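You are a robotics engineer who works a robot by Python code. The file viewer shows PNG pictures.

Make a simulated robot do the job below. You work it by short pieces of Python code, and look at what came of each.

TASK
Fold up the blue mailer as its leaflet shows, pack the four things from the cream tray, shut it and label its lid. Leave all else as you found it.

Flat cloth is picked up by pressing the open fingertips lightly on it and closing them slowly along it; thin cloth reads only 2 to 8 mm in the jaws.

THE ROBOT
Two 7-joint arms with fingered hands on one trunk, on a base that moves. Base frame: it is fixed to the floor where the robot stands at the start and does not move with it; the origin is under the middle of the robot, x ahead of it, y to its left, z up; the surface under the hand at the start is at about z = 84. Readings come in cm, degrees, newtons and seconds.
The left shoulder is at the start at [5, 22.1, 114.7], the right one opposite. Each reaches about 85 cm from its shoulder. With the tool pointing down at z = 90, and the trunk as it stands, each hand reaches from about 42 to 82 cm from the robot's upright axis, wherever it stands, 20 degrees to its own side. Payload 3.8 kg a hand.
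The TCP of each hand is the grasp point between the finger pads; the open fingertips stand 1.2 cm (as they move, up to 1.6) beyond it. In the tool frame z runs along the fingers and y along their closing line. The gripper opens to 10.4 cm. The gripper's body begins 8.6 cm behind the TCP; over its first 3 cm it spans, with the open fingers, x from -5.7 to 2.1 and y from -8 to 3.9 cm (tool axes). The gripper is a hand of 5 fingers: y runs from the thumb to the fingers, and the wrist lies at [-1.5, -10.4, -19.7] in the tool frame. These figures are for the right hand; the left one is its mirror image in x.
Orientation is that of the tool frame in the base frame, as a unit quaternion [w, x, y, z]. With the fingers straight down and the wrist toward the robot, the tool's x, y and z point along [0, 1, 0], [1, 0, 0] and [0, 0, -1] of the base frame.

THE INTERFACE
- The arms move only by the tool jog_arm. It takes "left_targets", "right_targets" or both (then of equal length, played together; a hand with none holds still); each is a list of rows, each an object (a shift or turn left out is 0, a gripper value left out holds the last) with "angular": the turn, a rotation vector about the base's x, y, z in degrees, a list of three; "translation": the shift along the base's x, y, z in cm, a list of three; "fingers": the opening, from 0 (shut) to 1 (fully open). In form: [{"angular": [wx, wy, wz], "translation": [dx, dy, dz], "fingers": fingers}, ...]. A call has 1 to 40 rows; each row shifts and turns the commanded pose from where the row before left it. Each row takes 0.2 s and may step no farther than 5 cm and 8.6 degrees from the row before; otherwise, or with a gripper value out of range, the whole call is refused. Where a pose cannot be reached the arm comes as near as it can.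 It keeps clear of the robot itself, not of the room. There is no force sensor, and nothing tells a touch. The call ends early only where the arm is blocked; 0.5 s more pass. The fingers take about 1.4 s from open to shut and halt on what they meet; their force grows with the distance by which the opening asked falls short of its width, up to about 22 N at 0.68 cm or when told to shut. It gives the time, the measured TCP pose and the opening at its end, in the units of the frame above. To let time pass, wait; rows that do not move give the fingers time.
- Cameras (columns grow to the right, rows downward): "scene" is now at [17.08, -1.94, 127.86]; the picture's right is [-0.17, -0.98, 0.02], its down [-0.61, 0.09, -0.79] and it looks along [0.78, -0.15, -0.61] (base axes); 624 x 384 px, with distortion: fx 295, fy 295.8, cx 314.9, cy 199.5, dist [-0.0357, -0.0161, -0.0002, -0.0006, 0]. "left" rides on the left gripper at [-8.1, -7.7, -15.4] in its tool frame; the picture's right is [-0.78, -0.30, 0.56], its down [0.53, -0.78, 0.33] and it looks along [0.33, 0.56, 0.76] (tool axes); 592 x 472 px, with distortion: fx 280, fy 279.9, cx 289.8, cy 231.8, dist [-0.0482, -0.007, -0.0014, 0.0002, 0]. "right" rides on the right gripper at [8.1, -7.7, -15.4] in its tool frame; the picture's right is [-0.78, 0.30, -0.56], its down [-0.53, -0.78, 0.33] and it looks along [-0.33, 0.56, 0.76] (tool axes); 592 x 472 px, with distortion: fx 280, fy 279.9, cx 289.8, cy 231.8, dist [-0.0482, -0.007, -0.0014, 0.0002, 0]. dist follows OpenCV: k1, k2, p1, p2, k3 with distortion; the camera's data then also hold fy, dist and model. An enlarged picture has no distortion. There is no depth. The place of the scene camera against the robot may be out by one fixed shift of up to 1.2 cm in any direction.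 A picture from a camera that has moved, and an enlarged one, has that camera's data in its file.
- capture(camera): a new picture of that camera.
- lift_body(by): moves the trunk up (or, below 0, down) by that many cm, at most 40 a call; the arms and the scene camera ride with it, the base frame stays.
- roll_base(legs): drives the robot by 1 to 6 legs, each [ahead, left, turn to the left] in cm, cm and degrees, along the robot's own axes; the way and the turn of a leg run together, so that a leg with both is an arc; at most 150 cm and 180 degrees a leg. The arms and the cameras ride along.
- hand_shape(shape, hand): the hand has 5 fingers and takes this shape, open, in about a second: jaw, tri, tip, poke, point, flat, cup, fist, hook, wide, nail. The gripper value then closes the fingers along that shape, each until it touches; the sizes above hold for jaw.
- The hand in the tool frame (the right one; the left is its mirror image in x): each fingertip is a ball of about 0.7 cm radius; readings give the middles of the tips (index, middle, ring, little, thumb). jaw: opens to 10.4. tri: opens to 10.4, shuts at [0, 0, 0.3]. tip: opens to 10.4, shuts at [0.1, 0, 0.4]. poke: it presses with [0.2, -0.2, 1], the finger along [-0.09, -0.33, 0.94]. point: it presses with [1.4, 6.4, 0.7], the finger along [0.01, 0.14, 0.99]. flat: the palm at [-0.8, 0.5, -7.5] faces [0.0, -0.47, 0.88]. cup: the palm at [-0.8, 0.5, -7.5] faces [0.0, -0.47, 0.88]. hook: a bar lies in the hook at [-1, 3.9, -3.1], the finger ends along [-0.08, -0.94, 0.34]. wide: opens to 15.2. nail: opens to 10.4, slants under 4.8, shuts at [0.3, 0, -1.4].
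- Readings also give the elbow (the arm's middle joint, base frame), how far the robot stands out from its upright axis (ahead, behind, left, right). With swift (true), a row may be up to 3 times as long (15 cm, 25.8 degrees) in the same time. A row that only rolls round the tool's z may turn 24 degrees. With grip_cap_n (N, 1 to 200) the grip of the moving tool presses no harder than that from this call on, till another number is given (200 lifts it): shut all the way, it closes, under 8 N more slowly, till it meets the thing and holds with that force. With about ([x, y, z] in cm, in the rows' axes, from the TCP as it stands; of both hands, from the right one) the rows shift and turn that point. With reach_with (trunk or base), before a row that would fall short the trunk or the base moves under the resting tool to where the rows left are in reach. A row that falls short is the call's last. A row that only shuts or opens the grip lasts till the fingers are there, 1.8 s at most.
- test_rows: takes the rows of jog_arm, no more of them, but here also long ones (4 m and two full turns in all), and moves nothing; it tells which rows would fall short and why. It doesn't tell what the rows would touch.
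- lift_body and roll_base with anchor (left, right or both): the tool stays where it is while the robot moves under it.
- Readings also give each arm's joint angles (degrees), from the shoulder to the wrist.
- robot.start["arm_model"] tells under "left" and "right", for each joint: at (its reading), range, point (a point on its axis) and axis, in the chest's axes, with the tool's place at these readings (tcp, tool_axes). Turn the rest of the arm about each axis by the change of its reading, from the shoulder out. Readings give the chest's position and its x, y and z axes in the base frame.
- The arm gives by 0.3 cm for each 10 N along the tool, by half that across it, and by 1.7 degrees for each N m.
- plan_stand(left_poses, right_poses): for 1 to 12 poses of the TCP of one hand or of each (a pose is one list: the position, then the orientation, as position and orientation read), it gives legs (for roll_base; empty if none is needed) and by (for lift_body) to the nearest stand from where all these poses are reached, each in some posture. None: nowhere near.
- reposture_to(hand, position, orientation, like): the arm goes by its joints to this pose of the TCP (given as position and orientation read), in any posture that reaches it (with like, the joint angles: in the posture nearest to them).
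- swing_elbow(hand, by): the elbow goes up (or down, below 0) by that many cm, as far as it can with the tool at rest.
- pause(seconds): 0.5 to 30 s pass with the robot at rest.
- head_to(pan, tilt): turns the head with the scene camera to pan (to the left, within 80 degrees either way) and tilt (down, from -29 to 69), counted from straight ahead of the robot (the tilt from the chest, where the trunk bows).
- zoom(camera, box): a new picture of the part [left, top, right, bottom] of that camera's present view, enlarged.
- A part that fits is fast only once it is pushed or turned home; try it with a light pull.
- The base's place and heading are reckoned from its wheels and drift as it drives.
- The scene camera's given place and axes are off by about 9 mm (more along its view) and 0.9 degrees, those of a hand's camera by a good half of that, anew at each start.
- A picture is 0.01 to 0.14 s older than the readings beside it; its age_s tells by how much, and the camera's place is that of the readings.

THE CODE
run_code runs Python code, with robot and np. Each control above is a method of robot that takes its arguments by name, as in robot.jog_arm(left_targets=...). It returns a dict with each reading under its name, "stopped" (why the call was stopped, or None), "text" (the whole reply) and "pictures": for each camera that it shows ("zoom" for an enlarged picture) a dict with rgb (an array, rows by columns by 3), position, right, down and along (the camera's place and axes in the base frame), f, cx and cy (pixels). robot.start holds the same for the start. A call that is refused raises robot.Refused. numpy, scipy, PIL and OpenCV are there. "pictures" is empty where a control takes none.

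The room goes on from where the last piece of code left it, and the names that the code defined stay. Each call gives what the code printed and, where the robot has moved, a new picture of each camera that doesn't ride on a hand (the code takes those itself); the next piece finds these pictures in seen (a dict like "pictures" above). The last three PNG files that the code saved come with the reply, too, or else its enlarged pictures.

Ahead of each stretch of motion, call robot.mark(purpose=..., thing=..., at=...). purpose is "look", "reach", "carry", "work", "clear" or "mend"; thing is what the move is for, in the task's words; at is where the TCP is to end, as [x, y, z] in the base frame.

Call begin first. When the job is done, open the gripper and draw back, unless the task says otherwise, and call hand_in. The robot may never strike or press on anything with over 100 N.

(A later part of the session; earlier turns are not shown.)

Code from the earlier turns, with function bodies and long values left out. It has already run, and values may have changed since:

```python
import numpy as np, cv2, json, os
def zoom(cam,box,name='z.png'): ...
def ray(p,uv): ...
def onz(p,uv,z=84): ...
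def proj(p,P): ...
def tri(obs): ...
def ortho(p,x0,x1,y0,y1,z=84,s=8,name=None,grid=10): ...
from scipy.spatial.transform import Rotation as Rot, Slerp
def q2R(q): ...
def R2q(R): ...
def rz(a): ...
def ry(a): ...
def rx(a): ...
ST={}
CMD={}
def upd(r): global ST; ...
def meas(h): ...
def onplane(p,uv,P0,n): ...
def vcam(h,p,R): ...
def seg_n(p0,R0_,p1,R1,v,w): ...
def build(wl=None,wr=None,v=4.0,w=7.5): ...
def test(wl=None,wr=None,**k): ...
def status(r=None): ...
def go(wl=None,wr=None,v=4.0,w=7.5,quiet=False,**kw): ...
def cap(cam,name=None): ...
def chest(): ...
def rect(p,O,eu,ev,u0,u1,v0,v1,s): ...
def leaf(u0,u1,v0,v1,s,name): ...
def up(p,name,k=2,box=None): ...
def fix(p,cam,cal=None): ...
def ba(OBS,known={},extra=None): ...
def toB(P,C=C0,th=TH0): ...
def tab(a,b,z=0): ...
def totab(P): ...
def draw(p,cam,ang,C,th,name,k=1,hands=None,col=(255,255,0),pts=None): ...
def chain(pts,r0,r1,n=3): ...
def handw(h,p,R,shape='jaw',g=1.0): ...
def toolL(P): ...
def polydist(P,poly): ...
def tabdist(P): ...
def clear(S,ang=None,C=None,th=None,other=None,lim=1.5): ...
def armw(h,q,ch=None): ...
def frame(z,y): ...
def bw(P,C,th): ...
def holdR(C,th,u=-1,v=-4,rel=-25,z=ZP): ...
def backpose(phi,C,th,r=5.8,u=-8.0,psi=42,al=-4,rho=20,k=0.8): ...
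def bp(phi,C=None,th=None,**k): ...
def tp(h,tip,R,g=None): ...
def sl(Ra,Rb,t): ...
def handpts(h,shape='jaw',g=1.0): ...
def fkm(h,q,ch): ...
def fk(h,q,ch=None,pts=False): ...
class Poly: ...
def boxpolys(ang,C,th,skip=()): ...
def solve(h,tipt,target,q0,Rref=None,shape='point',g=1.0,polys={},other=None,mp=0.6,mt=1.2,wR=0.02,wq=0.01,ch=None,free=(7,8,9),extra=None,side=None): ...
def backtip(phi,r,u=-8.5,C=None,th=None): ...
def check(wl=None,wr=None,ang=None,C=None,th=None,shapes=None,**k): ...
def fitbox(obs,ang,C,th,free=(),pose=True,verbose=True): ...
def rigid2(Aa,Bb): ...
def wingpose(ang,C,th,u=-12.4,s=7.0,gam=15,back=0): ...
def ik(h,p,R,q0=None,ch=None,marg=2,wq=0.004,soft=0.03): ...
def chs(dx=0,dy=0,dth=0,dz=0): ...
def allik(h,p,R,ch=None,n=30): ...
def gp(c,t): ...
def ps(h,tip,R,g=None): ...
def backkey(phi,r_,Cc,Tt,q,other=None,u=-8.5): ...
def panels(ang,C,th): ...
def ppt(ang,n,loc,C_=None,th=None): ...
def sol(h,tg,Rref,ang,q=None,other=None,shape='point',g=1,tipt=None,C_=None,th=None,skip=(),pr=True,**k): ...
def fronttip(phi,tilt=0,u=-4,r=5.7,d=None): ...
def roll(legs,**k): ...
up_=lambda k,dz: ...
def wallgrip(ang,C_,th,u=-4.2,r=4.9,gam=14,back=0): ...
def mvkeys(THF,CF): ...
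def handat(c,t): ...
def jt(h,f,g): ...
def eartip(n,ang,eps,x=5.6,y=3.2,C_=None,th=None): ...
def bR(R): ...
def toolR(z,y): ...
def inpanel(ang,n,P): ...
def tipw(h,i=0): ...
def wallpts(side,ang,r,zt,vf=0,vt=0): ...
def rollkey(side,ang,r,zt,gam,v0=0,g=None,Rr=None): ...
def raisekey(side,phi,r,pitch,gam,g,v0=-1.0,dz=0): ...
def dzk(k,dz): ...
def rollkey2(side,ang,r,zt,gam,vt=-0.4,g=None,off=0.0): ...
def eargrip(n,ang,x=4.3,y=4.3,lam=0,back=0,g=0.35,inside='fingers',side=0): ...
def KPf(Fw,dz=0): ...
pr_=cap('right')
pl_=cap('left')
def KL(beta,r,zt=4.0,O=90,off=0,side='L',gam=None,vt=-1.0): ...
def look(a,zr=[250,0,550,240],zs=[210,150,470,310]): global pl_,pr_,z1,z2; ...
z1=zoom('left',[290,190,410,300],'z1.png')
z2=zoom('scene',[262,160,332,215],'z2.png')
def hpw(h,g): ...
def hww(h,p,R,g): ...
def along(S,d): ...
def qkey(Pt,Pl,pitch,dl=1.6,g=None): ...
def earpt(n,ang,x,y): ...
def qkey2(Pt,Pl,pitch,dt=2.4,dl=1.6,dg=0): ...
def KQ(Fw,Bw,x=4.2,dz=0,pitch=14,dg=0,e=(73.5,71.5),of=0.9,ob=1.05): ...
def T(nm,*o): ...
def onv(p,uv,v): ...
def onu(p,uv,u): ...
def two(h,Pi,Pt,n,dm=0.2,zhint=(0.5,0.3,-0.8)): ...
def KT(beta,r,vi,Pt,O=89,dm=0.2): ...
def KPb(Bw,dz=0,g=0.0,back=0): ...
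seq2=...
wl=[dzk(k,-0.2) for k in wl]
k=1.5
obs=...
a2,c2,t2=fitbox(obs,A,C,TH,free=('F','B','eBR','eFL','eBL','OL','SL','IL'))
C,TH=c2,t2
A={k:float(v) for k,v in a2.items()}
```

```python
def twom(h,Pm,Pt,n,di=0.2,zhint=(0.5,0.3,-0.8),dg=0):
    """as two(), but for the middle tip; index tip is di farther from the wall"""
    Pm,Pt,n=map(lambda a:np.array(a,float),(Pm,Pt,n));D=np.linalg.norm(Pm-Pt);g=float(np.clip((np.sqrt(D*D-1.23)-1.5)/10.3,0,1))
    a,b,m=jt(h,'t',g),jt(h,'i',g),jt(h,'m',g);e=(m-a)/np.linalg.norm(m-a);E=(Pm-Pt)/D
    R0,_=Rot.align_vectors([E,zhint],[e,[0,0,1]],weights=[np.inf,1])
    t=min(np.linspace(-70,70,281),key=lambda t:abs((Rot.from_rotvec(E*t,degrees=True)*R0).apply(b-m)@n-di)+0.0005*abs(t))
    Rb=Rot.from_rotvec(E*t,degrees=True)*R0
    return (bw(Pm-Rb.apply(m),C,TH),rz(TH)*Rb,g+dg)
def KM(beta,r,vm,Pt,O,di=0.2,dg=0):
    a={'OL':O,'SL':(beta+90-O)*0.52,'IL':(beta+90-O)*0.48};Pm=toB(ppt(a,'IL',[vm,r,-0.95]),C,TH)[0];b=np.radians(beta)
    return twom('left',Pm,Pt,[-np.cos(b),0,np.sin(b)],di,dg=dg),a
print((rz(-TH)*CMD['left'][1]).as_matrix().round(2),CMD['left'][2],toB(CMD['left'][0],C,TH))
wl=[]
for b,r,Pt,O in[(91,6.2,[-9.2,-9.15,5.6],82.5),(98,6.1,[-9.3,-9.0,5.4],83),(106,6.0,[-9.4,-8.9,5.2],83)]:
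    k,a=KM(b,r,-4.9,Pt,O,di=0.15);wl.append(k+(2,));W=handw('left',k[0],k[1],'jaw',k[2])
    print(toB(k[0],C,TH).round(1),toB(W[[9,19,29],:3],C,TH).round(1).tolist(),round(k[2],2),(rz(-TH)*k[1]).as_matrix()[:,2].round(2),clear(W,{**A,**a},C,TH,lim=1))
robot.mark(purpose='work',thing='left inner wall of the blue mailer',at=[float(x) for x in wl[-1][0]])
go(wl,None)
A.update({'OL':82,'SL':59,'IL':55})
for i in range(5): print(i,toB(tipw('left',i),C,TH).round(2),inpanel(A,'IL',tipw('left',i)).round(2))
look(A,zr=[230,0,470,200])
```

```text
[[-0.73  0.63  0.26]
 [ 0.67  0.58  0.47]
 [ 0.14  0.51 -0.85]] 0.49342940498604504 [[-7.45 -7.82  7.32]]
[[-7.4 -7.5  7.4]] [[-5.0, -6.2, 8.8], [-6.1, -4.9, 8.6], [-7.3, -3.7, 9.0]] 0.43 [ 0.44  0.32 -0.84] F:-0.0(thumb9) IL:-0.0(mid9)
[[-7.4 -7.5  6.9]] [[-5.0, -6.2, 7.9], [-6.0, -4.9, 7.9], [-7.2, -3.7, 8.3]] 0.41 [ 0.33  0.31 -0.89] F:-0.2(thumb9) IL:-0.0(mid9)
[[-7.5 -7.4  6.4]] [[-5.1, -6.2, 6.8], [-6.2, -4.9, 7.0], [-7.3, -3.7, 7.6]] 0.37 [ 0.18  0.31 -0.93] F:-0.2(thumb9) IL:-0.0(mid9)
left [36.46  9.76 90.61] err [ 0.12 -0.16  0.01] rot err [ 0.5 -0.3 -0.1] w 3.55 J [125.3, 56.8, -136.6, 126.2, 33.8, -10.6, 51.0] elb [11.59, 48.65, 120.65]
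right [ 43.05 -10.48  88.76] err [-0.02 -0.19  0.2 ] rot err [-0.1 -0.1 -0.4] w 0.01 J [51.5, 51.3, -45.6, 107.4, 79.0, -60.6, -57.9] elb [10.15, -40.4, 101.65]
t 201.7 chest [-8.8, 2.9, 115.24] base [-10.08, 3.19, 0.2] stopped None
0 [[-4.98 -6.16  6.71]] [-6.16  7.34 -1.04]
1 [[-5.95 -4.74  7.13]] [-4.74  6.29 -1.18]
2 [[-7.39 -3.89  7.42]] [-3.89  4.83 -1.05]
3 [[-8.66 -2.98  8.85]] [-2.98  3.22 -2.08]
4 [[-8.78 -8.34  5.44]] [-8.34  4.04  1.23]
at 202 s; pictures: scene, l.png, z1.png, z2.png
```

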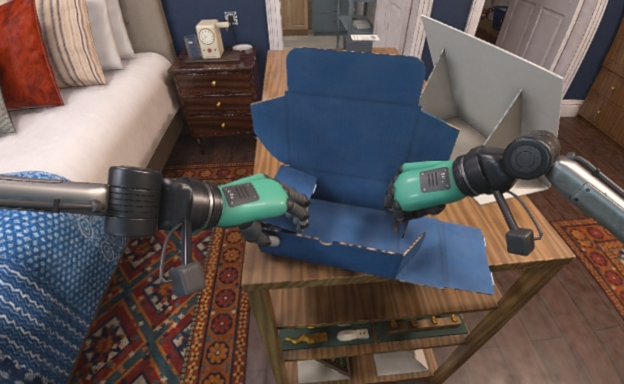

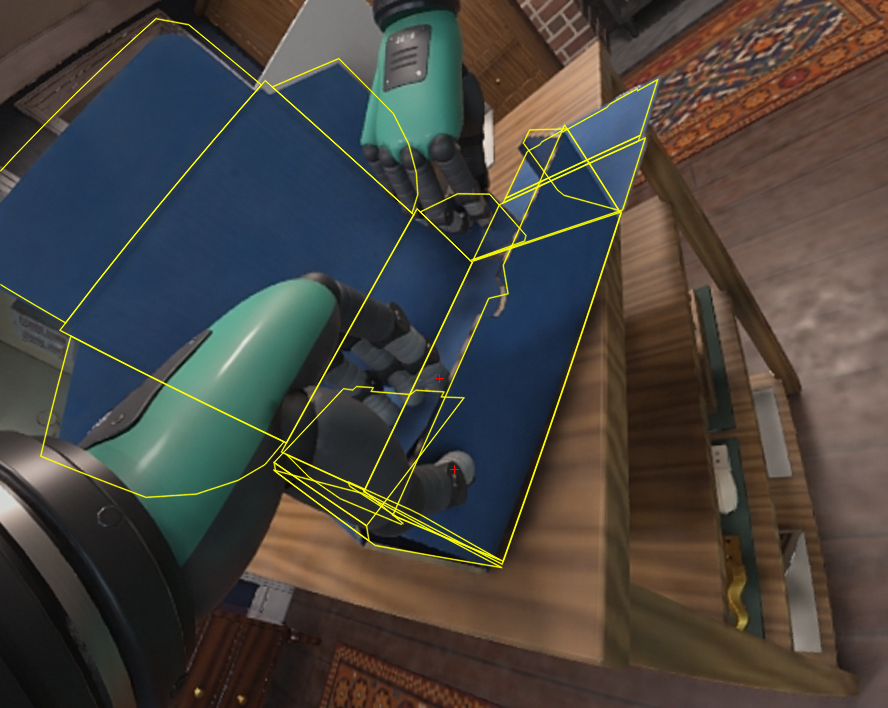

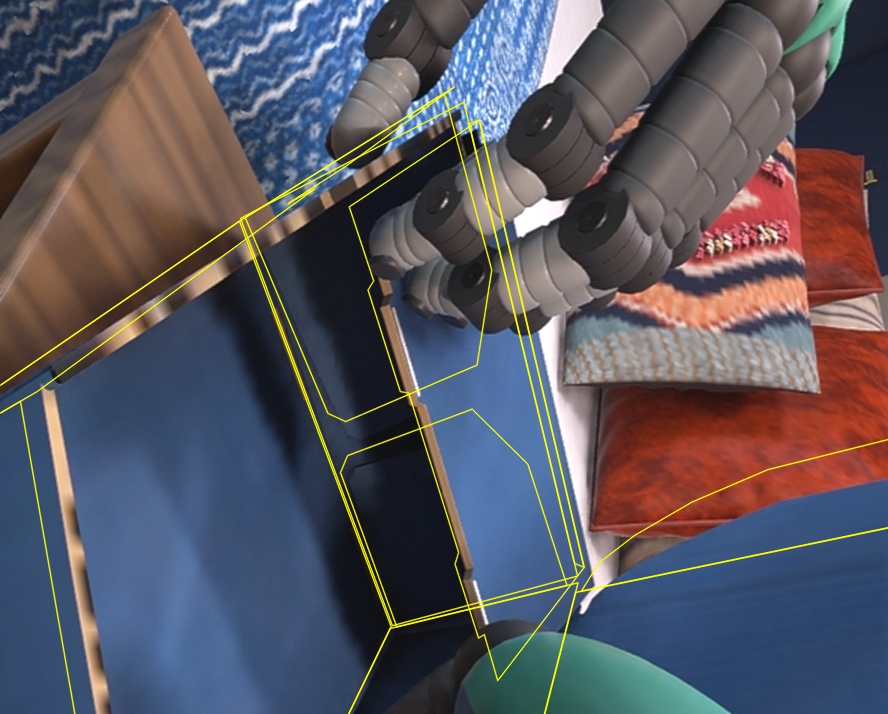

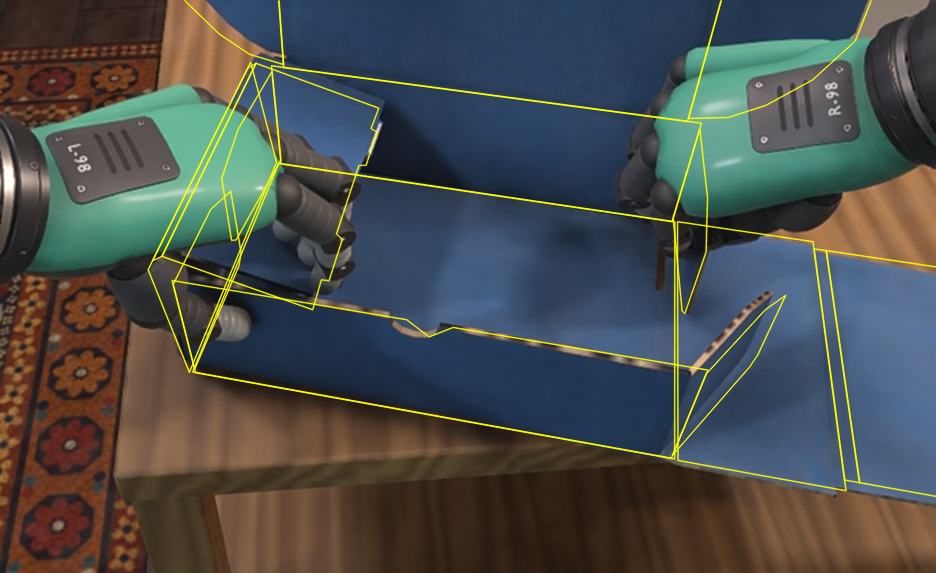

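```python
k=1.5
obs=[('scene',z2,[(n,i,(u/k,v/k)) for n,i,(u,v) in [('F',6,(693,369)),('bot',1,(668,456)),('OR',2,(836,494)),('IL',2,(384,103)),('eBR',2,(683,311)),('B',3,(276,58))]]),
     ('right',z1,[(n,i,(u/k,v/k)) for n,i,(u,v) in [('bot',3,(391,637)),('eFL',2,(352,438)),('eBL',2,(356,465)),('F',6,(55,378)),('F',2,(458,117))]]),
     ('left',pl_,[(n,i,(u/k,v/k)) for n,i,(u,v) in [('bot',0,(489,566)),('F',6,(559,129)),('OL',3,(365,540))]])]
a2,c2,t2=fitbox(obs,A,C,TH,free=('F','B','eBR','eFL','eBL','OL','IL'))
C,TH=c2,t2;A={k:float(v) for k,v in a2.items()}
for i in range(5): print(i,toB(tipw('left',i),C,TH).round(2),inpanel(A,'IL',tipw('left',i)).round(2))
RHW=np.vstack([handw('right',*meas('right'),'jaw',0.03),armw('right',np.array(ST['right_joint angles']))])
wl=[];q=None
for b,r,vm,Pt,O,zh in[(105,6.0,-4.9,[-10.0,-10.0,5.3],82,0),(105,5.9,-4.7,[-12.6,-10.0,5.2],82,0),(105,5.8,-4.4,[-14.6,-8.3,4.9],82,0),(105,5.7,-4.1,[-14.7,-6.0,4.5],82,0),(106,5.6,-3.9,[-13.7,-5.0,4.2],82,0),(112,5.4,-3.8,[-13.1,-4.8,4.0],86,0),(122,5.2,-3.8,[-12.8,-4.8,3.9],89,0)]:
    k,a=KM(b,r,vm,Pt,O,di=0.0 if Pt[1]<-8 else -0.05);wl.append(k);q,e1,e2=ik('left',k[0],k[1],q);W=np.vstack([handw('left',k[0],k[1],'jaw',k[2]),armw('left',q)])
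    M=(rz(-TH)*k[1]).as_matrix();print(toB(k[0],C,TH).round(1),toB(W[[9,19,29],:3],C,TH).round(1).tolist(),round(k[2],2),M[:,2].round(2),M[:,1].round(2),q.round(0),'\n     ',clear(W,{**A,**a},C,TH,RHW,lim=1))
test(wl,None,v=2,w=7)
```

```text
C [42.77  1.49 84.25] th -100.8 {'B': np.float64(92.2), 'L': -2.0, 'F': np.float64(86.4), 'eBR': np.float64(84.8), 'eFR': 57.0, 'eBL': np.float64(81.2), 'eFL': np.float64(92.3), 'OL': np.float64(84.1), 'SL': 59, 'IL': np.float64(53.2)} res [ 0.2 -0.1 -0.1  0.1  0.  -0.   0.1  0.  -0.   0.1 -0.  -0.   0.2  0.1 -0.1 -0.1  0.1  0.1  0.   0.1  0.2 -0.1  0.   0.   0.1  0.   0.   0.1]
0 [[-4.63 -6.6   6.71]] [-6.6   7.4  -1.09]
1 [[-5.64 -5.21  7.13]] [-5.21  6.31 -1.21]
2 [[-7.1  -4.4   7.42]] [-4.4   4.83 -1.07]
3 [[-8.4  -3.53  8.85]] [-3.53  3.19 -2.07]
4 [[-8.37 -8.89  5.44]] [-8.89  4.17  1.18]
[[-7.7 -7.9  6.4]] [[-5.1, -6.0, 6.8], [-6.3, -4.9, 7.1], [-7.4, -3.8, 7.9]] 0.48 [ 0.02  0.34 -0.94] [0.7  0.67 0.26] [ 124.   57. -133.  130.   31.  -24.   53.] 
      F:0.9(thumb9) IL:-0.0(mid9)
[[-9.2 -7.9  6.4]] [[-5.4, -6.1, 6.9], [-6.4, -4.7, 7.1], [-7.3, -3.4, 7.8]] 0.66 [ 0.09  0.27 -0.96] [0.82 0.53 0.23] [ 120.   61. -128.  123.   87.  -18.  -10.] 
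      IL:-0.0(mid9)
[[-10.4  -6.9   6.3]] [[-5.9, -6.0, 7.0], [-6.5, -4.4, 7.2], [-7.0, -2.9, 7.8]] 0.75 [ 0.19  0.2  -0.96] [0.92 0.31 0.25] [ 101.   62. -106.  110.  125.  -35.  -60.] 
      OL:0.9(thumb6) IL:-0.0(idx9)
[[-10.7  -5.6   6.1]] [[-6.4, -5.8, 7.1], [-6.6, -4.1, 7.2], [-6.8, -2.5, 7.7]] 0.7 [ 0.3   0.12 -0.95] [0.95 0.09 0.31] [ 93.  56. -98.  95. 141. -51. -82.] 
      IL:-0.1(idx9)
[[-10.3  -5.    5.9]] [[-6.7, -5.6, 7.0], [-6.7, -3.9, 7.1], [-6.8, -2.2, 7.6]] 0.59 [ 0.39  0.07 -0.92] [ 0.92 -0.    0.39] [ 89.  51. -94.  86. 147. -59. -91.] 
      OL:0.3(thumb9) SL:0.8(thumb5) IL:-0.1(idx9)
[[-9.9 -4.9  5.6]] [[-6.4, -5.5, 6.6], [-6.4, -3.8, 6.6], [-6.5, -2.1, 7.1]] 0.55 [ 0.37  0.05 -0.93] [ 0.93 -0.01  0.37] [ 89.  50. -95.  85. 146. -60. -90.] 
      eFL:0.8(thumb9) OL:0.1(thumb9) SL:0.9(thumb5) IL:-0.1(idx9)
[[-9.7 -4.9  5.1]] [[-6.5, -5.5, 5.7], [-6.4, -3.8, 5.7], [-6.5, -2.1, 6.2]] 0.5 [ 0.29  0.05 -0.95] [ 0.96 -0.02  0.29] [ 92.  49. -97.  87. 142. -59. -86.] 
      eFL:0.5(thumb9) OL:-0.0(thumb9) SL:0.9(thumb5) IL:-0.1(idx9)
14 rows: every row is in reach
left fingertips at the last pose, as now bent (base frame): [[38.8, 9.4, 89.7], [40.4, 9.0, 89.9], [42.1, 9.2, 90.2], [43.6, 9.1, 91.5], [40.3, 13.7, 88.6]]
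at 202 s; pictures: scene
```

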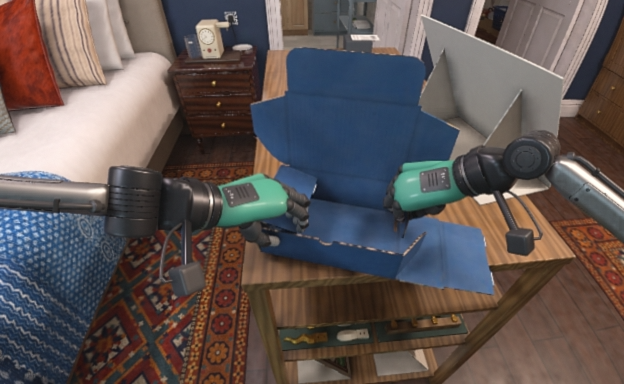

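```python
robot.mark(purpose='work',thing='left end wall of the blue mailer (thumb outside, fingers on the inner wall)',at=[float(x) for x in wl[-1][0]])
go(wl,None,v=1.2,w=4)
A.update({'OL':89,'SL':62,'IL':60})
for i in range(5): print(i,toB(tipw('left',i),C,TH).round(2),inpanel(A,'IL',tipw('left',i)).round(2))
look(A,zr=[230,0,470,200])
```

```text
left [39.97 12.01 89.51] err [0.16 0.09 0.15] rot err [ 0.  -0.3  0.2] w 5.36 J [88.5, 48.7, -91.7, 86.8, 137.5, -60.1, -83.2] elb [16.16, 45.12, 111.14]
right [ 43.01 -10.44  88.76] err [-0.06 -0.15  0.2 ] rot err [-0.2 -0.1 -0.4] w 0.01 J [51.2, 51.2, -45.3, 107.5, 78.8, -60.8, -57.8] elb [10.32, -40.67, 101.66]
t 207.4 chest [-8.79, 2.97, 115.22] base [-10.07, 3.2, 0.2] stopped None
0 [[-6.48 -5.35  5.8 ]] [-5.35  5.17 -0.88]
1 [[-6.31 -3.74  5.91]] [-3.74  5.26 -1.06]
2 [[-6.92 -2.09  6.19]] [-2.09  4.59 -0.98]
3 [[-7.08 -0.56  7.59]] [-0.56  3.73 -2.1 ]
4 [[-13.03  -4.66   3.96]] [-4.66  0.5   4.08]
at 208 s; pictures: scene, l.png, z1.png, z2.png
```

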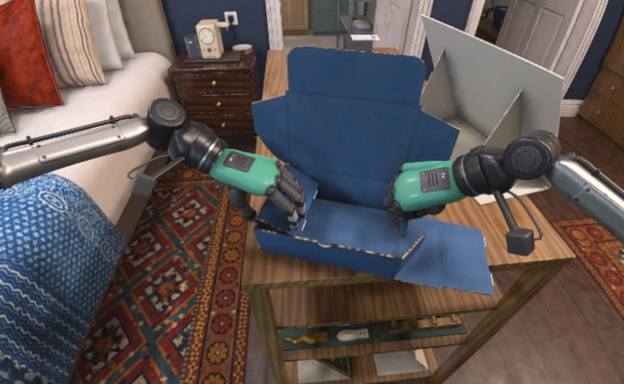

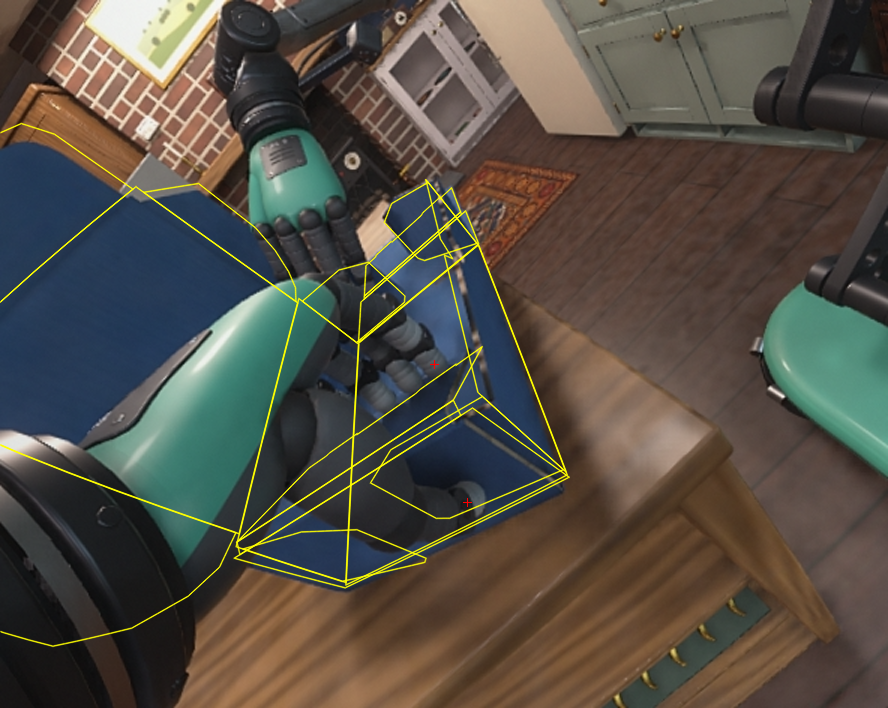

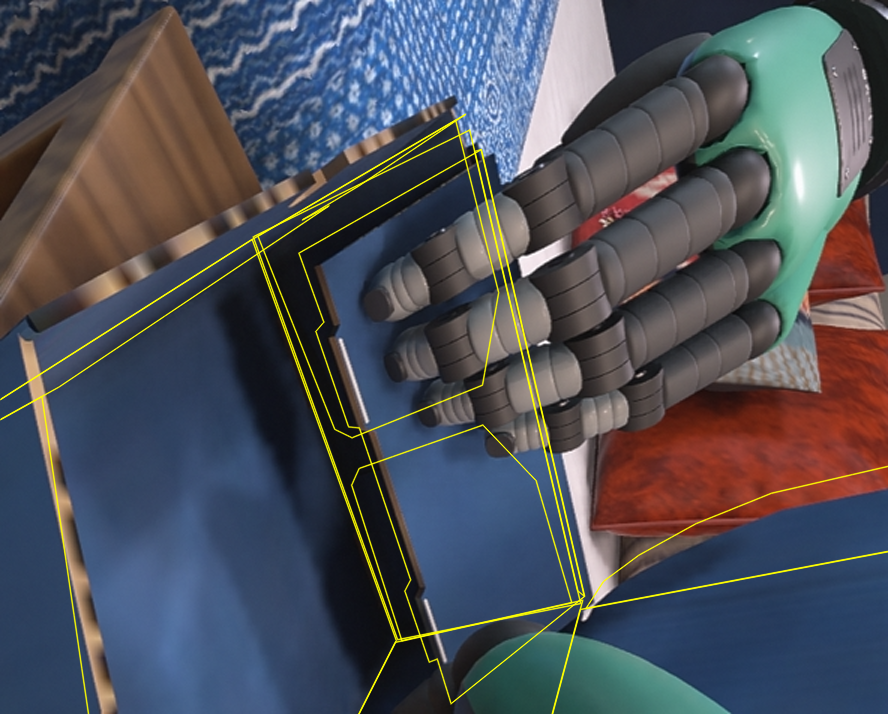

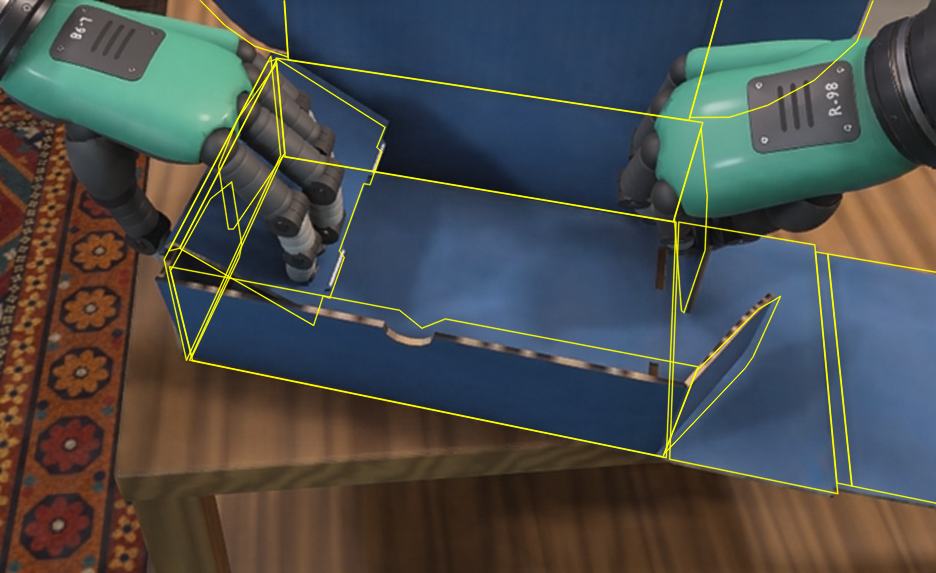

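```python
C=bw([-0.2,0,0],C,TH);A['F']=81
wl=[]
for b,r,zt in[(133,5.0,3.8),(145,4.85,3.6),(157,4.7,3.4),(168,4.55,3.2),(178,4.45,3.1)]:
    k,a=KM(b,r,-3.7,[-12.75,-4.7,zt],90,di=-0.03);wl.append(k);W=handw('left',k[0],k[1],'jaw',k[2])
    print(toB(k[0],C,TH).round(1),round(k[2],2),(rz(-TH)*k[1]).as_matrix()[:,2].round(2),clear(W,{**A,**a},C,TH,RHW,lim=1))
robot.mark(purpose='work',thing='left inner wall of the blue mailer (out against the ears)',at=[float(x) for x in wl[-1][0]])
r=go([k+(2,) for k in wl]+[(None,None,0.0)],None)
print([l for l in r['text'].split('\n') if not any(l.startswith(s) for s in ('left_','right_','time','chest','robot x','head','trunk','stands','left joints'))])
A.update({'OL':90,'SL':80,'IL':98})
for i in range(5): print(i,toB(tipw('left',i),C,TH).round(2))
look(A,zr=[230,0,470,200]);z3=zoom('left',[270,220,410,340],'l.png')
```

```text
[[-9.9 -4.8  4.7]] 0.43 [ 0.21  0.03 -0.98] eFL:0.4(thumb9) OL:-0.0(thumb9) SL:0.9(thumb4) IL:-0.0(idx9)
[[-10.2  -4.8   4.2]] 0.35 [ 0.13  0.03 -0.99] eFL:0.4(thumb9) OL:-0.0(thumb9) SL:0.9(thumb4) IL:-0.0(idx9)
[[-10.6  -4.8   3.8]] 0.27 [ 0.06  0.01 -1.  ] eFL:0.4(thumb9) OL:-0.0(thumb9) SL:1.0(thumb4) IL:-0.0(idx9)
[[-11.   -4.7   3.5]] 0.19 [ 0.04 -0.03 -1.  ] eFL:0.4(thumb9) OL:-0.0(thumb9) IL:-0.0(idx9)
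[[-11.4  -4.7   3.4]] 0.11 [ 0.06 -0.15 -0.99] eFL:0.4(thumb9) OL:-0.0(thumb9) IL:-0.1(idx9)
left [40.51 13.12 88.81] err [ 0.17 -0.64  1.12] rot err [-1.4 -1.1 -0.5] w 4.85 J [94.3, 38.9, -97.1, 75.7, 132.7, -72.4, -74.3] elb [19.71, 40.92, 112.79]
right [ 42.86 -10.4   88.73] err [-0.21 -0.11  0.17] rot err [-0.2 -0.3 -0.1] w 0.01 J [51.2, 51.2, -45.3, 107.5, 78.8, -60.9, -58.0] elb [10.17, -40.5, 101.71]
t 210.0 chest [-9.01, 2.96, 115.27] base [-10.08, 3.19, 0.2] stopped None
[]
0 [[-7.66 -5.17  4.5 ]]
1 [[-7.3  -3.45  4.41]]
2 [[-7.34 -1.85  4.51]]
3 [[-7.92 -0.06  5.41]]
4 [[-13.46  -4.31   4.16]]
at 210 s; pictures: scene, z1.png, z2.png, l.png
```

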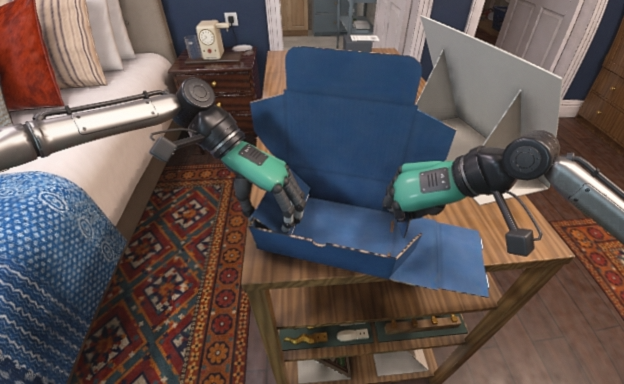

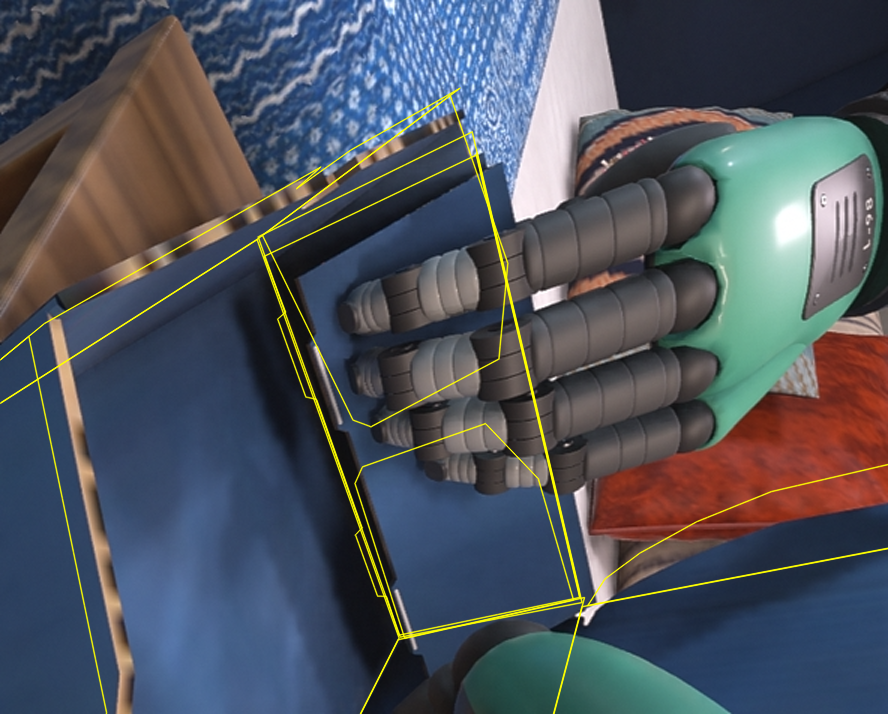

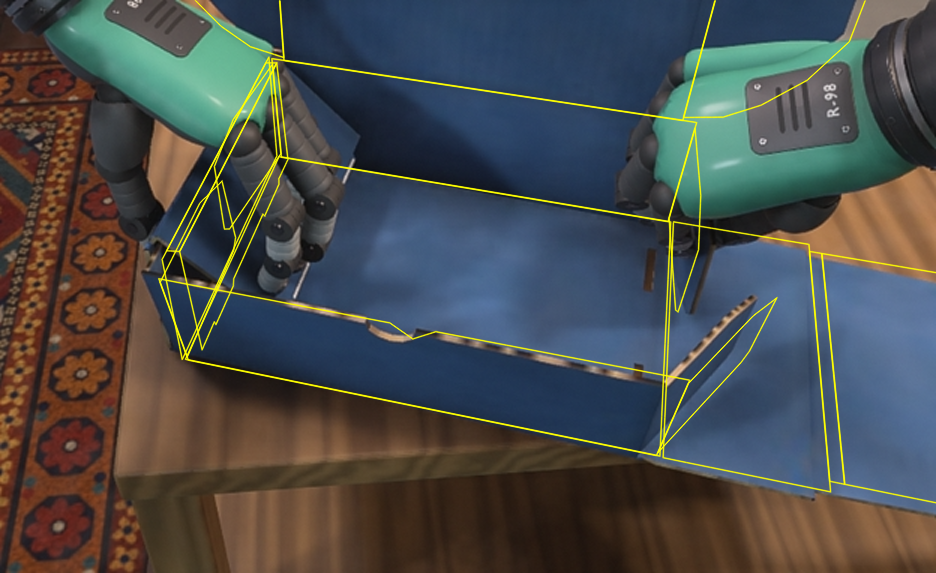

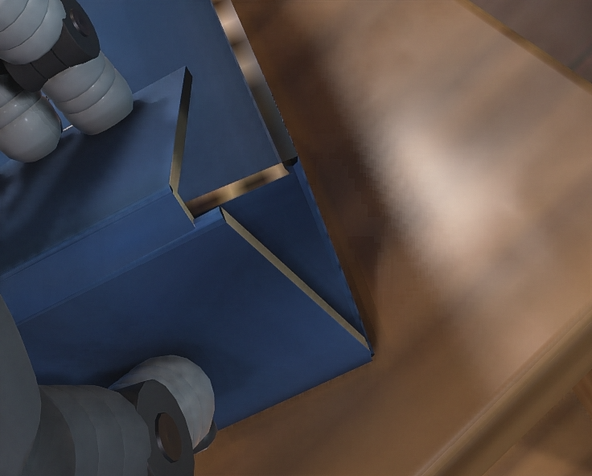

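```python
k=1.5
obs=[('scene',z2,[(n,i,(u/k,v/k)) for n,i,(u,v) in [('F',6,(668,380)),('F',2,(145,271)),('bot',1,(647,456)),('OR',2,(814,497)),('IL',2,(360,137)),('eBR',2,(692,311)),('B',3,(260,53)),('eFR',3,(752,297))]]),
     ('right',z1,[(n,i,(u/k,v/k)) for n,i,(u,v) in [('F',6,(57,300)),('F',2,(463,115)),('IL',11,(299,279))]])]
a2,c2,t2=fitbox(obs,{**A,'SL':40,'IL':97},C,TH,free=('F','B','eBR','eFR','OL','IL'))
C,TH=c2,t2;A={k:float(v) for k,v in a2.items()}
for i in range(5): print(i,toB(tipw('left',i),C,TH).round(2),inpanel(A,'IL',tipw('left',i)).round(2))
draw(z2,'scene',A,C,TH,'z2.png',k=1.5);draw(pr_,'right',A,C,TH,'r.png',k=1.5)
def wkey(Pm,Pt,side=0.0):
    """wide right hand: middle tip centre Pm, thumb tip centre Pt (box frame); finger row level"""
    Pt,Pm=np.array(Pt,float),np.array(Pm,float);D=np.linalg.norm(Pm-Pt)
    gs=np.linspace(0.4,1,121);ds=[np.linalg.norm(hpw('right',x)[49,:3]-hpw('right',x)[19,:3]) for x in gs];gg=float(np.interp(D,ds,gs))
    S=hpw('right',gg);a,b=S[49,:3],S[19,:3];e=(b-a)/np.linalg.norm(b-a);E=(Pm-Pt)/D
    Rb,_=Rot.align_vectors([E,[side,0,-1]],[e,[0,0,1]],weights=[np.inf,1])
    return (bw(Pm-Rb.apply(b),C,TH),rz(TH)*Rb,gg)
LHW=np.vstack([handw('left',*meas('left'),'jaw',0.47),armw('left',np.array(ST['left_joint angles']))])
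q=None
for Bw,Fw,dz,Pt in[(80,80,1.5,[8.6,-11.0,9.3]),(80,80,0,[8.6,-11.1,8.3]),(88,80,0,[8.6,-11.4,7.0]),(91,80,0,[8.6,-10.9,6.2]),(92,89,0,[8.6,-9.8,6.1])]:
    a={**A,'B':Bw,'F':Fw,'eBR':76};P=earpt('eBR',a,4.4,7.0)+[0,0,0.7+dz]
    k=wkey(P,Pt);q,e1,e2=ik('right',k[0],k[1],q);W=np.vstack([hww('right',*k),armw('right',q)])
    print(Bw,Fw,P.round(1),toB(k[0],C,TH).round(1),round(k[2],2),(rz(-TH)*k[1]).as_matrix()[:,2].round(2),(rz(-TH)*k[1]).as_matrix()[:,1].round(2),q.round(0),round(e1,2),'\n    ',clear(W,a,C,TH,LHW,lim=2.5))
```

```text
C [43.18  2.09 84.25] th -102.7 {'B': np.float64(93.4), 'L': -2.0, 'F': np.float64(80.2), 'eBR': np.float64(74.9), 'eFR': np.float64(60.9), 'eBL': 81.2, 'eFL': 92.3, 'OL': np.float64(90.6), 'SL': 40, 'IL': np.float64(95.1)} res [ 0.1 -0.   0.1 -0.2 -0.2 -0.1 -0.  -0.1 -0.  -0.1  0.   0.2  0.6 -0.   0.1 -0.2  0.1 -0.1  0.2 -0.3 -0.2 -0.2]
0 [[-7.02 -5.69  4.5 ]] [-5.69  5.41 -0.69]
1 [[-6.71 -3.95  4.41]] [-3.95  5.7  -0.85]
2 [[-6.8  -2.36  4.51]] [-2.36  5.56 -0.85]
3 [[-7.44 -0.59  5.41]] [-0.59  4.47 -1.02]
4 [[-12.84  -5.01   4.16]] [-5.01  1.59  3.71]
80 80 [12.7  4.8  9.8] [[10.1 -2.8  8.3]] 1.0 [ 0.01  0.05 -1.  ] [0.18 0.98 0.05] [  59.   32.  -56.  121.   21. -113.   79.] 0.01 
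     F:1.8(thumb9) eBR:1.3(mid9)
80 80 [12.7  4.8  8.3] [[10.1 -2.9  7.1]] 1.0 [ 0.01  0.02 -1.  ] [0.18 0.98 0.02] [  59.   33.  -58.  120.   24. -111.   81.] 0.0 
     F:1.1(thumb8) eBR:-0.1(mid9)
88 80 [12.7  3.8  7.8] [[10.1 -3.5  6.4]] 0.96 [ 0.02  0.07 -1.  ] [0.19 0.98 0.07] [  61.   34.  -63.  122.   22. -111.   85.] 0.0 
     F:0.6(thumb7) eFR:2.5(thumb6) eBR:-0.1(mid9)
91 80 [12.7  3.4  7.6] [[10.1 -3.5  6.1]] 0.9 [ 0.03  0.11 -0.99] [0.2  0.97 0.11] [  63.   35.  -66.  123.   21. -111.   87.] 0.0 
     F:-0.1(thumb6) eFR:2.1(thumb6) eBR:-0.1(mid9)
92 89 [12.7  3.3  7.5] [[10.1 -3.   6.5]] 0.82 [ 0.04  0.12 -0.99] [0.22 0.97 0.12] [  65.   35.  -68.  122.   22. -111.   89.] 0.0 
     F:-0.0(thumb6) eFR:2.1(thumb6) eBR:-0.1(mid9)
at 210 s; pictures: z2.png, r.png
```

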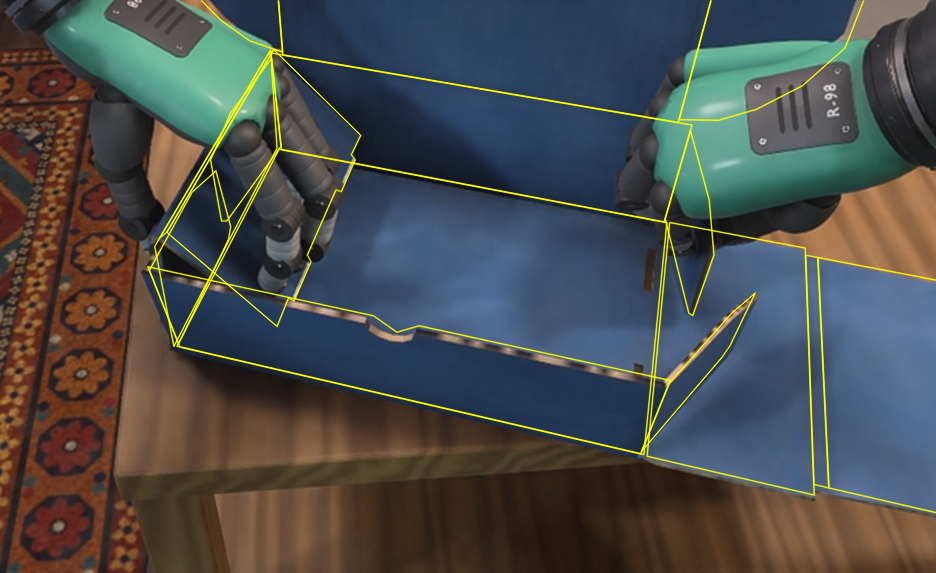

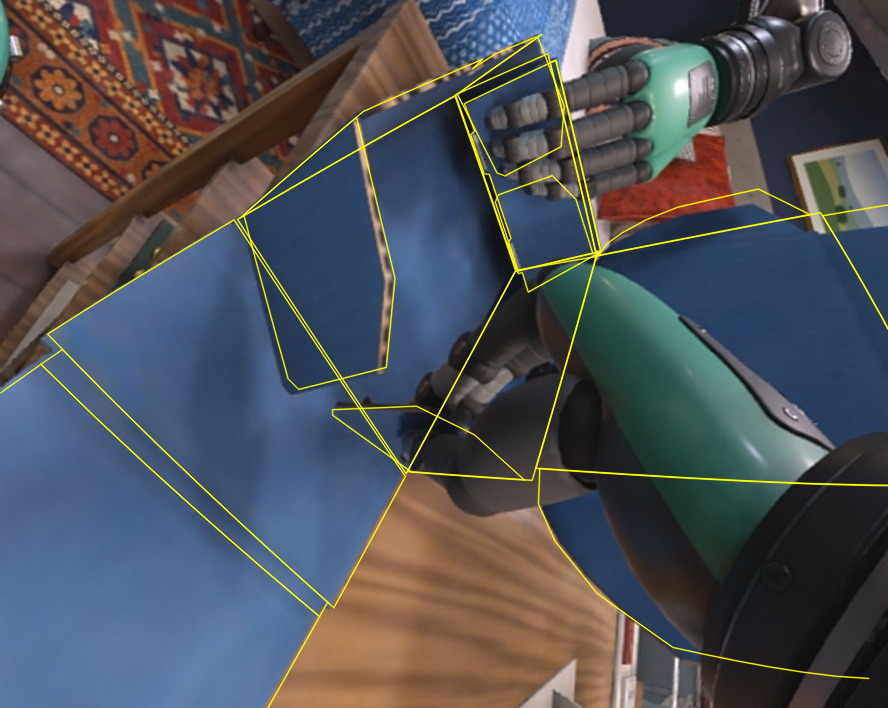

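```python
pm,Rm=meas('left');kLr=(pm+[0,0,-0.1]-0.1*rz(TH).apply([1,0,0]),sl(Rm,CMD['left'][1],0.3),0.46)
SIDE=-0.25;A['eBR']=73
def KW(Bw,dz,Pt,x=4.4): return wkey(earpt('eBR',{**A,'B':Bw},x,7.0)+[0,0,0.7+dz],Pt,SIDE)
kw0=KW(80,2.6,[8.8,-11.0,10.2]);R0=CMD['right'][1];p0=CMD['right'][0]
print(toB(p0,C,TH),toB(kw0[0],C,TH),np.degrees((kw0[1]*R0.inv()).magnitude()))
wr=[None,(p0+[0,0,0.4],R0,0.25,3),(bw([13.3,2.0,8.6],C,TH),sl(R0,kw0[1],0.15),0.35),(bw([12.6,-0.2,11.6],C,TH),sl(R0,kw0[1],0.55),0.6),(kw0[0]+[0,0,1.5],kw0[1],0.9)]
a={**A,'B':80}
check(None,wr[1:],a,C,TH,lim=1.5)
print(clear(hww('right',kw0[0]+[0,0,1.5],kw0[1],1.0),a,C,TH,LHW,lim=3))
test(None,wr[1:]+[kw0,KW(88,0,[8.8,-11.4,7.0]),KW(92,0,[8.8,-9.8,6.1])])
```

```text
[[12.09  2.62  4.31]] [[10.01 -2.66  9.49]] 116.24645620042217
0 right [ 43.1 -10.3  88.7]  eBR:-0.8(thumb9)
1 right [ 43.1 -10.3  88.8]  eBR:-0.5(thumb9)
2 right [ 43.1 -10.3  89. ]  eBR:-0.0(thumb9)
3 right [ 42.8 -10.6  90.3]  eBR:0.4(thumb9)
4 right [ 42.5 -11.   91.6]  eBR:0.8(thumb9)
19 right [38.4 -7.1 95.2] [  47.   32.  -42.  129.   17. -106.   77.] 

23 rows: every row is in reach
right fingertips at the last pose, as now bent (base frame): [[38.4, -7.0, 90.7], [38.0, -8.5, 90.4], [37.3, -10.1, 90.3], [36.3, -11.5, 91.3], [37.2, -6.9, 90.6]]
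at 210 s; pictures: scene
```

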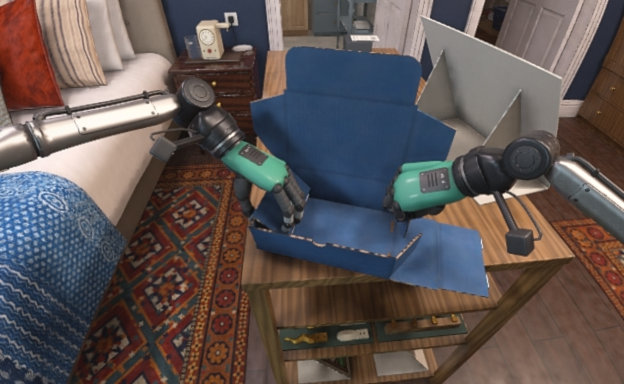

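```python
robot.mark(purpose='mend',thing='front wall and back right ear of the blue mailer (to hold both long walls upright)',at=[float(x) for x in KW(91,0,[8.8,-9.8,6.1])[0]])
go([kLr+(2,),None,None,None,None],wr,quiet=True)
r=robot.hand_shape(shape='wide',hand='right');upd(r);CMD['right'][2]=1.0
status();print(ST['right_fingertips'],ST['left_fingertips'])
A['B']=80
look(A,zr=[100,100,480,420]);z3=zoom('left',[200,60,400,220],'l.png');draw(z3,'left',A,C,TH,'l.png',k=1.5)
```

```text
left [40.61 13.07 88.83] err [ 0.08 -0.15  0.12] rot err [ 0.  -0.4 -0.1] w 4.8 J [94.3, 38.5, -96.9, 75.5, 132.1, -72.6, -73.8] elb [19.89, 40.85, 112.99]
right [38.42 -7.3  95.44] err [ 0.04 -0.21  0.2 ] rot err [ 0.2  0.1 -0. ] w 15.15 J [47.3, 33.1, -42.1, 129.2, 18.3, -106.4, 77.8] elb [12.89, -33.28, 96.28]
t 215.7 chest [-8.8, 3.1, 115.4] base [-10.08, 3.19, 0.2] stopped None
[[0.64, 8.28, -1.43], [-1.11, 8.14, -1.21], [-2.75, 8.01, -1.27], [-4.5, 7.39, -3.25], [0.0, -8.24, -1.4]] [[-0.62, 3.11, 0.44], [1.1, 3.09, 0.36], [2.65, 3.27, -0.02], [4.3, 3.26, -1.17], [0.02, -3.12, 0.34]]
at 216 s; pictures: scene, z1.png, z2.png, l.png
```

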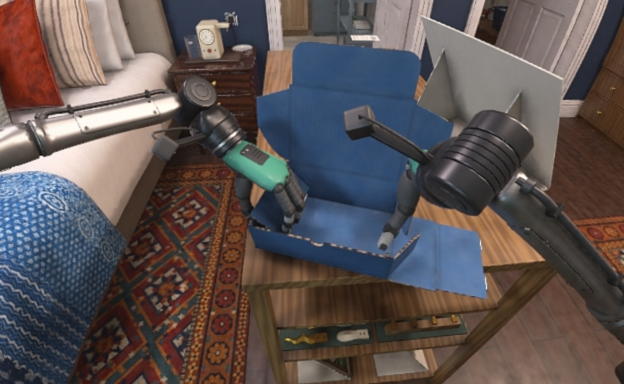

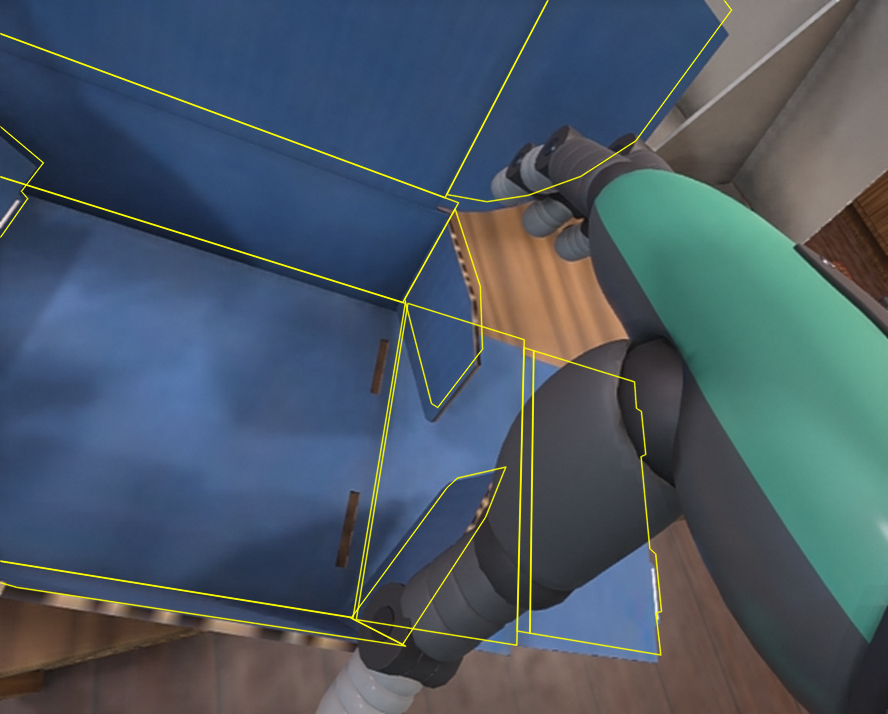

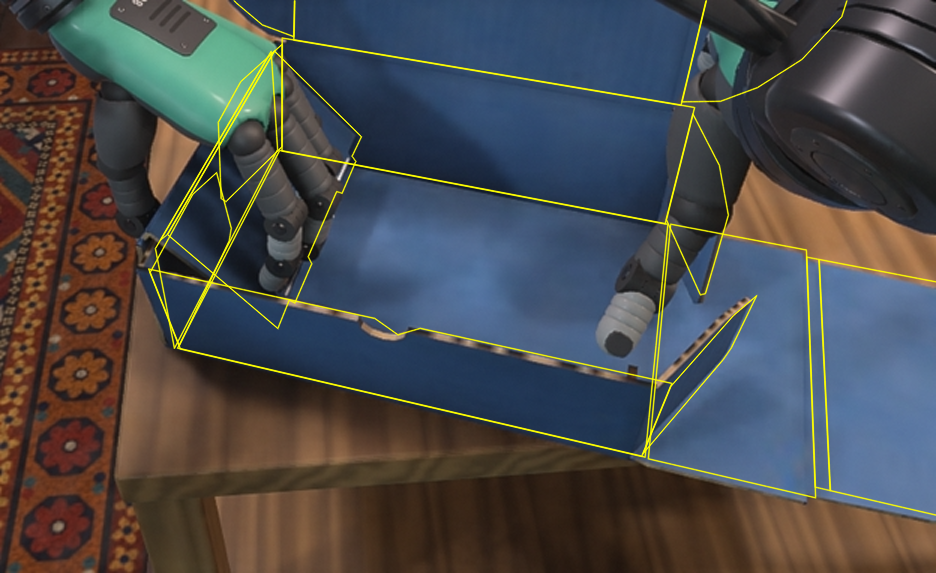

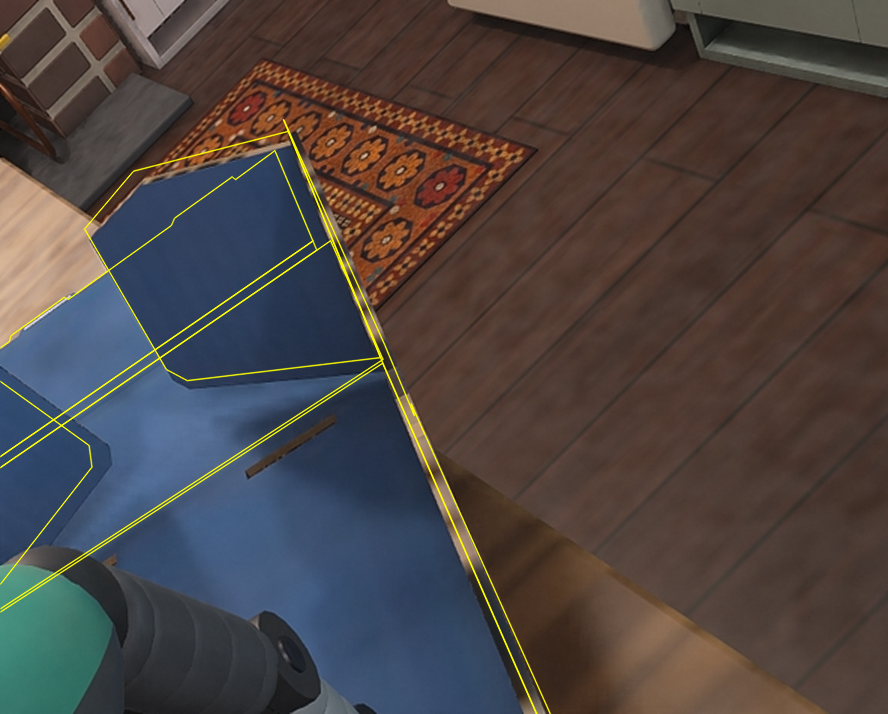

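```python
k=1.5
obs=[('scene',z2,[(n,i,(u/k,v/k)) for n,i,(u,v) in [('F',6,(657,382)),('F',2,(139,266)),('bot',1,(637,457)),('OR',2,(806,501)),('eBR',2,(699,299)),('eFR',3,(746,297))]]),
     ('right',z1,[(n,i,(u/k,v/k)) for n,i,(u,v) in [('B',2,(452,211)),('eBR',3,(477,364)),('eBR',2,(435,420)),('eBR',4,(473,296)),('bot',2,(403,306)),('OR',3,(523,346))]])]
a2,c2,t2=fitbox(obs,A,C,TH,free=('F','B','eBR','eFR'))
C,TH=c2,t2;A={k:float(v) for k,v in a2.items()}
kk=[KW(A['B'],0.9,[8.8,-11.1,8.9]),KW(A['B'],0.0,[8.8,-11.2,8.2]),KW(88,-0.1,[8.8,-11.4,7.1]),KW(91,-0.15,[8.8,-10.9,6.2]),KW(92,-0.2,[8.8,-10.2,6.1]),KW(92,-0.2,[8.8,-9.6,6.1])]
for k_ in kk: W=hww('right',*k_);print(toB(k_[0],C,TH).round(1),round(k_[2],2),toB(W[[9,19,29,49],:3],C,TH).round(1).tolist())
draw(z1,'right',A,C,TH,'z1.png',k=1.5,pts=[earpt('eBR',A,4.4,7.0)@rz(TH).as_matrix().T+C]+[tipw('right',i) for i in range(3)])
```

```text
C [43.16  2.37 84.25] th -103.7 {'B': np.float64(82.7), 'L': -2.0, 'F': np.float64(80.4), 'eBR': np.float64(71.7), 'eFR': np.float64(61.9), 'eBL': 81.2, 'eFL': 92.3, 'OL': 90.6, 'SL': 40.0, 'IL': 95.1} res [ 0.1  0.1  0.1 -0.1 -0.1  0.1 -0.   0.1  0.1  0.1 -0.   0.   0.1 -0.1 -0.  -0.1 -0.2 -0.2  0.1  0.1 -0.1 -0.  -0.1 -0.1]
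[[10.1 -2.9  8. ]] 0.99 [[11.3, 5.0, 9.7], [13.0, 4.6, 9.1], [14.6, 4.4, 9.1], [8.8, -11.1, 8.9]]
[[10.  -3.   7.1]] 1.0 [[11.3, 5.0, 8.8], [13.0, 4.6, 8.2], [14.6, 4.4, 8.2], [8.8, -11.2, 8.2]]
[[10.1 -3.4  6.5]] 0.97 [[11.3, 4.3, 8.3], [13.0, 3.9, 7.7], [14.7, 3.7, 7.7], [8.8, -11.4, 7.1]]
[[10.2 -3.4  6.2]] 0.91 [[11.3, 3.9, 8.0], [13.0, 3.5, 7.5], [14.7, 3.3, 7.5], [8.8, -10.9, 6.2]]
[[10.2 -3.1  6.3]] 0.86 [[11.4, 3.8, 7.9], [13.0, 3.4, 7.4], [14.7, 3.2, 7.4], [8.8, -10.2, 6.1]]
[[10.3 -2.9  6.5]] 0.82 [[11.4, 3.8, 7.9], [13.0, 3.4, 7.4], [14.7, 3.1, 7.4], [8.8, -9.6, 6.1]]
at 216 s; pictures: z1.png
```

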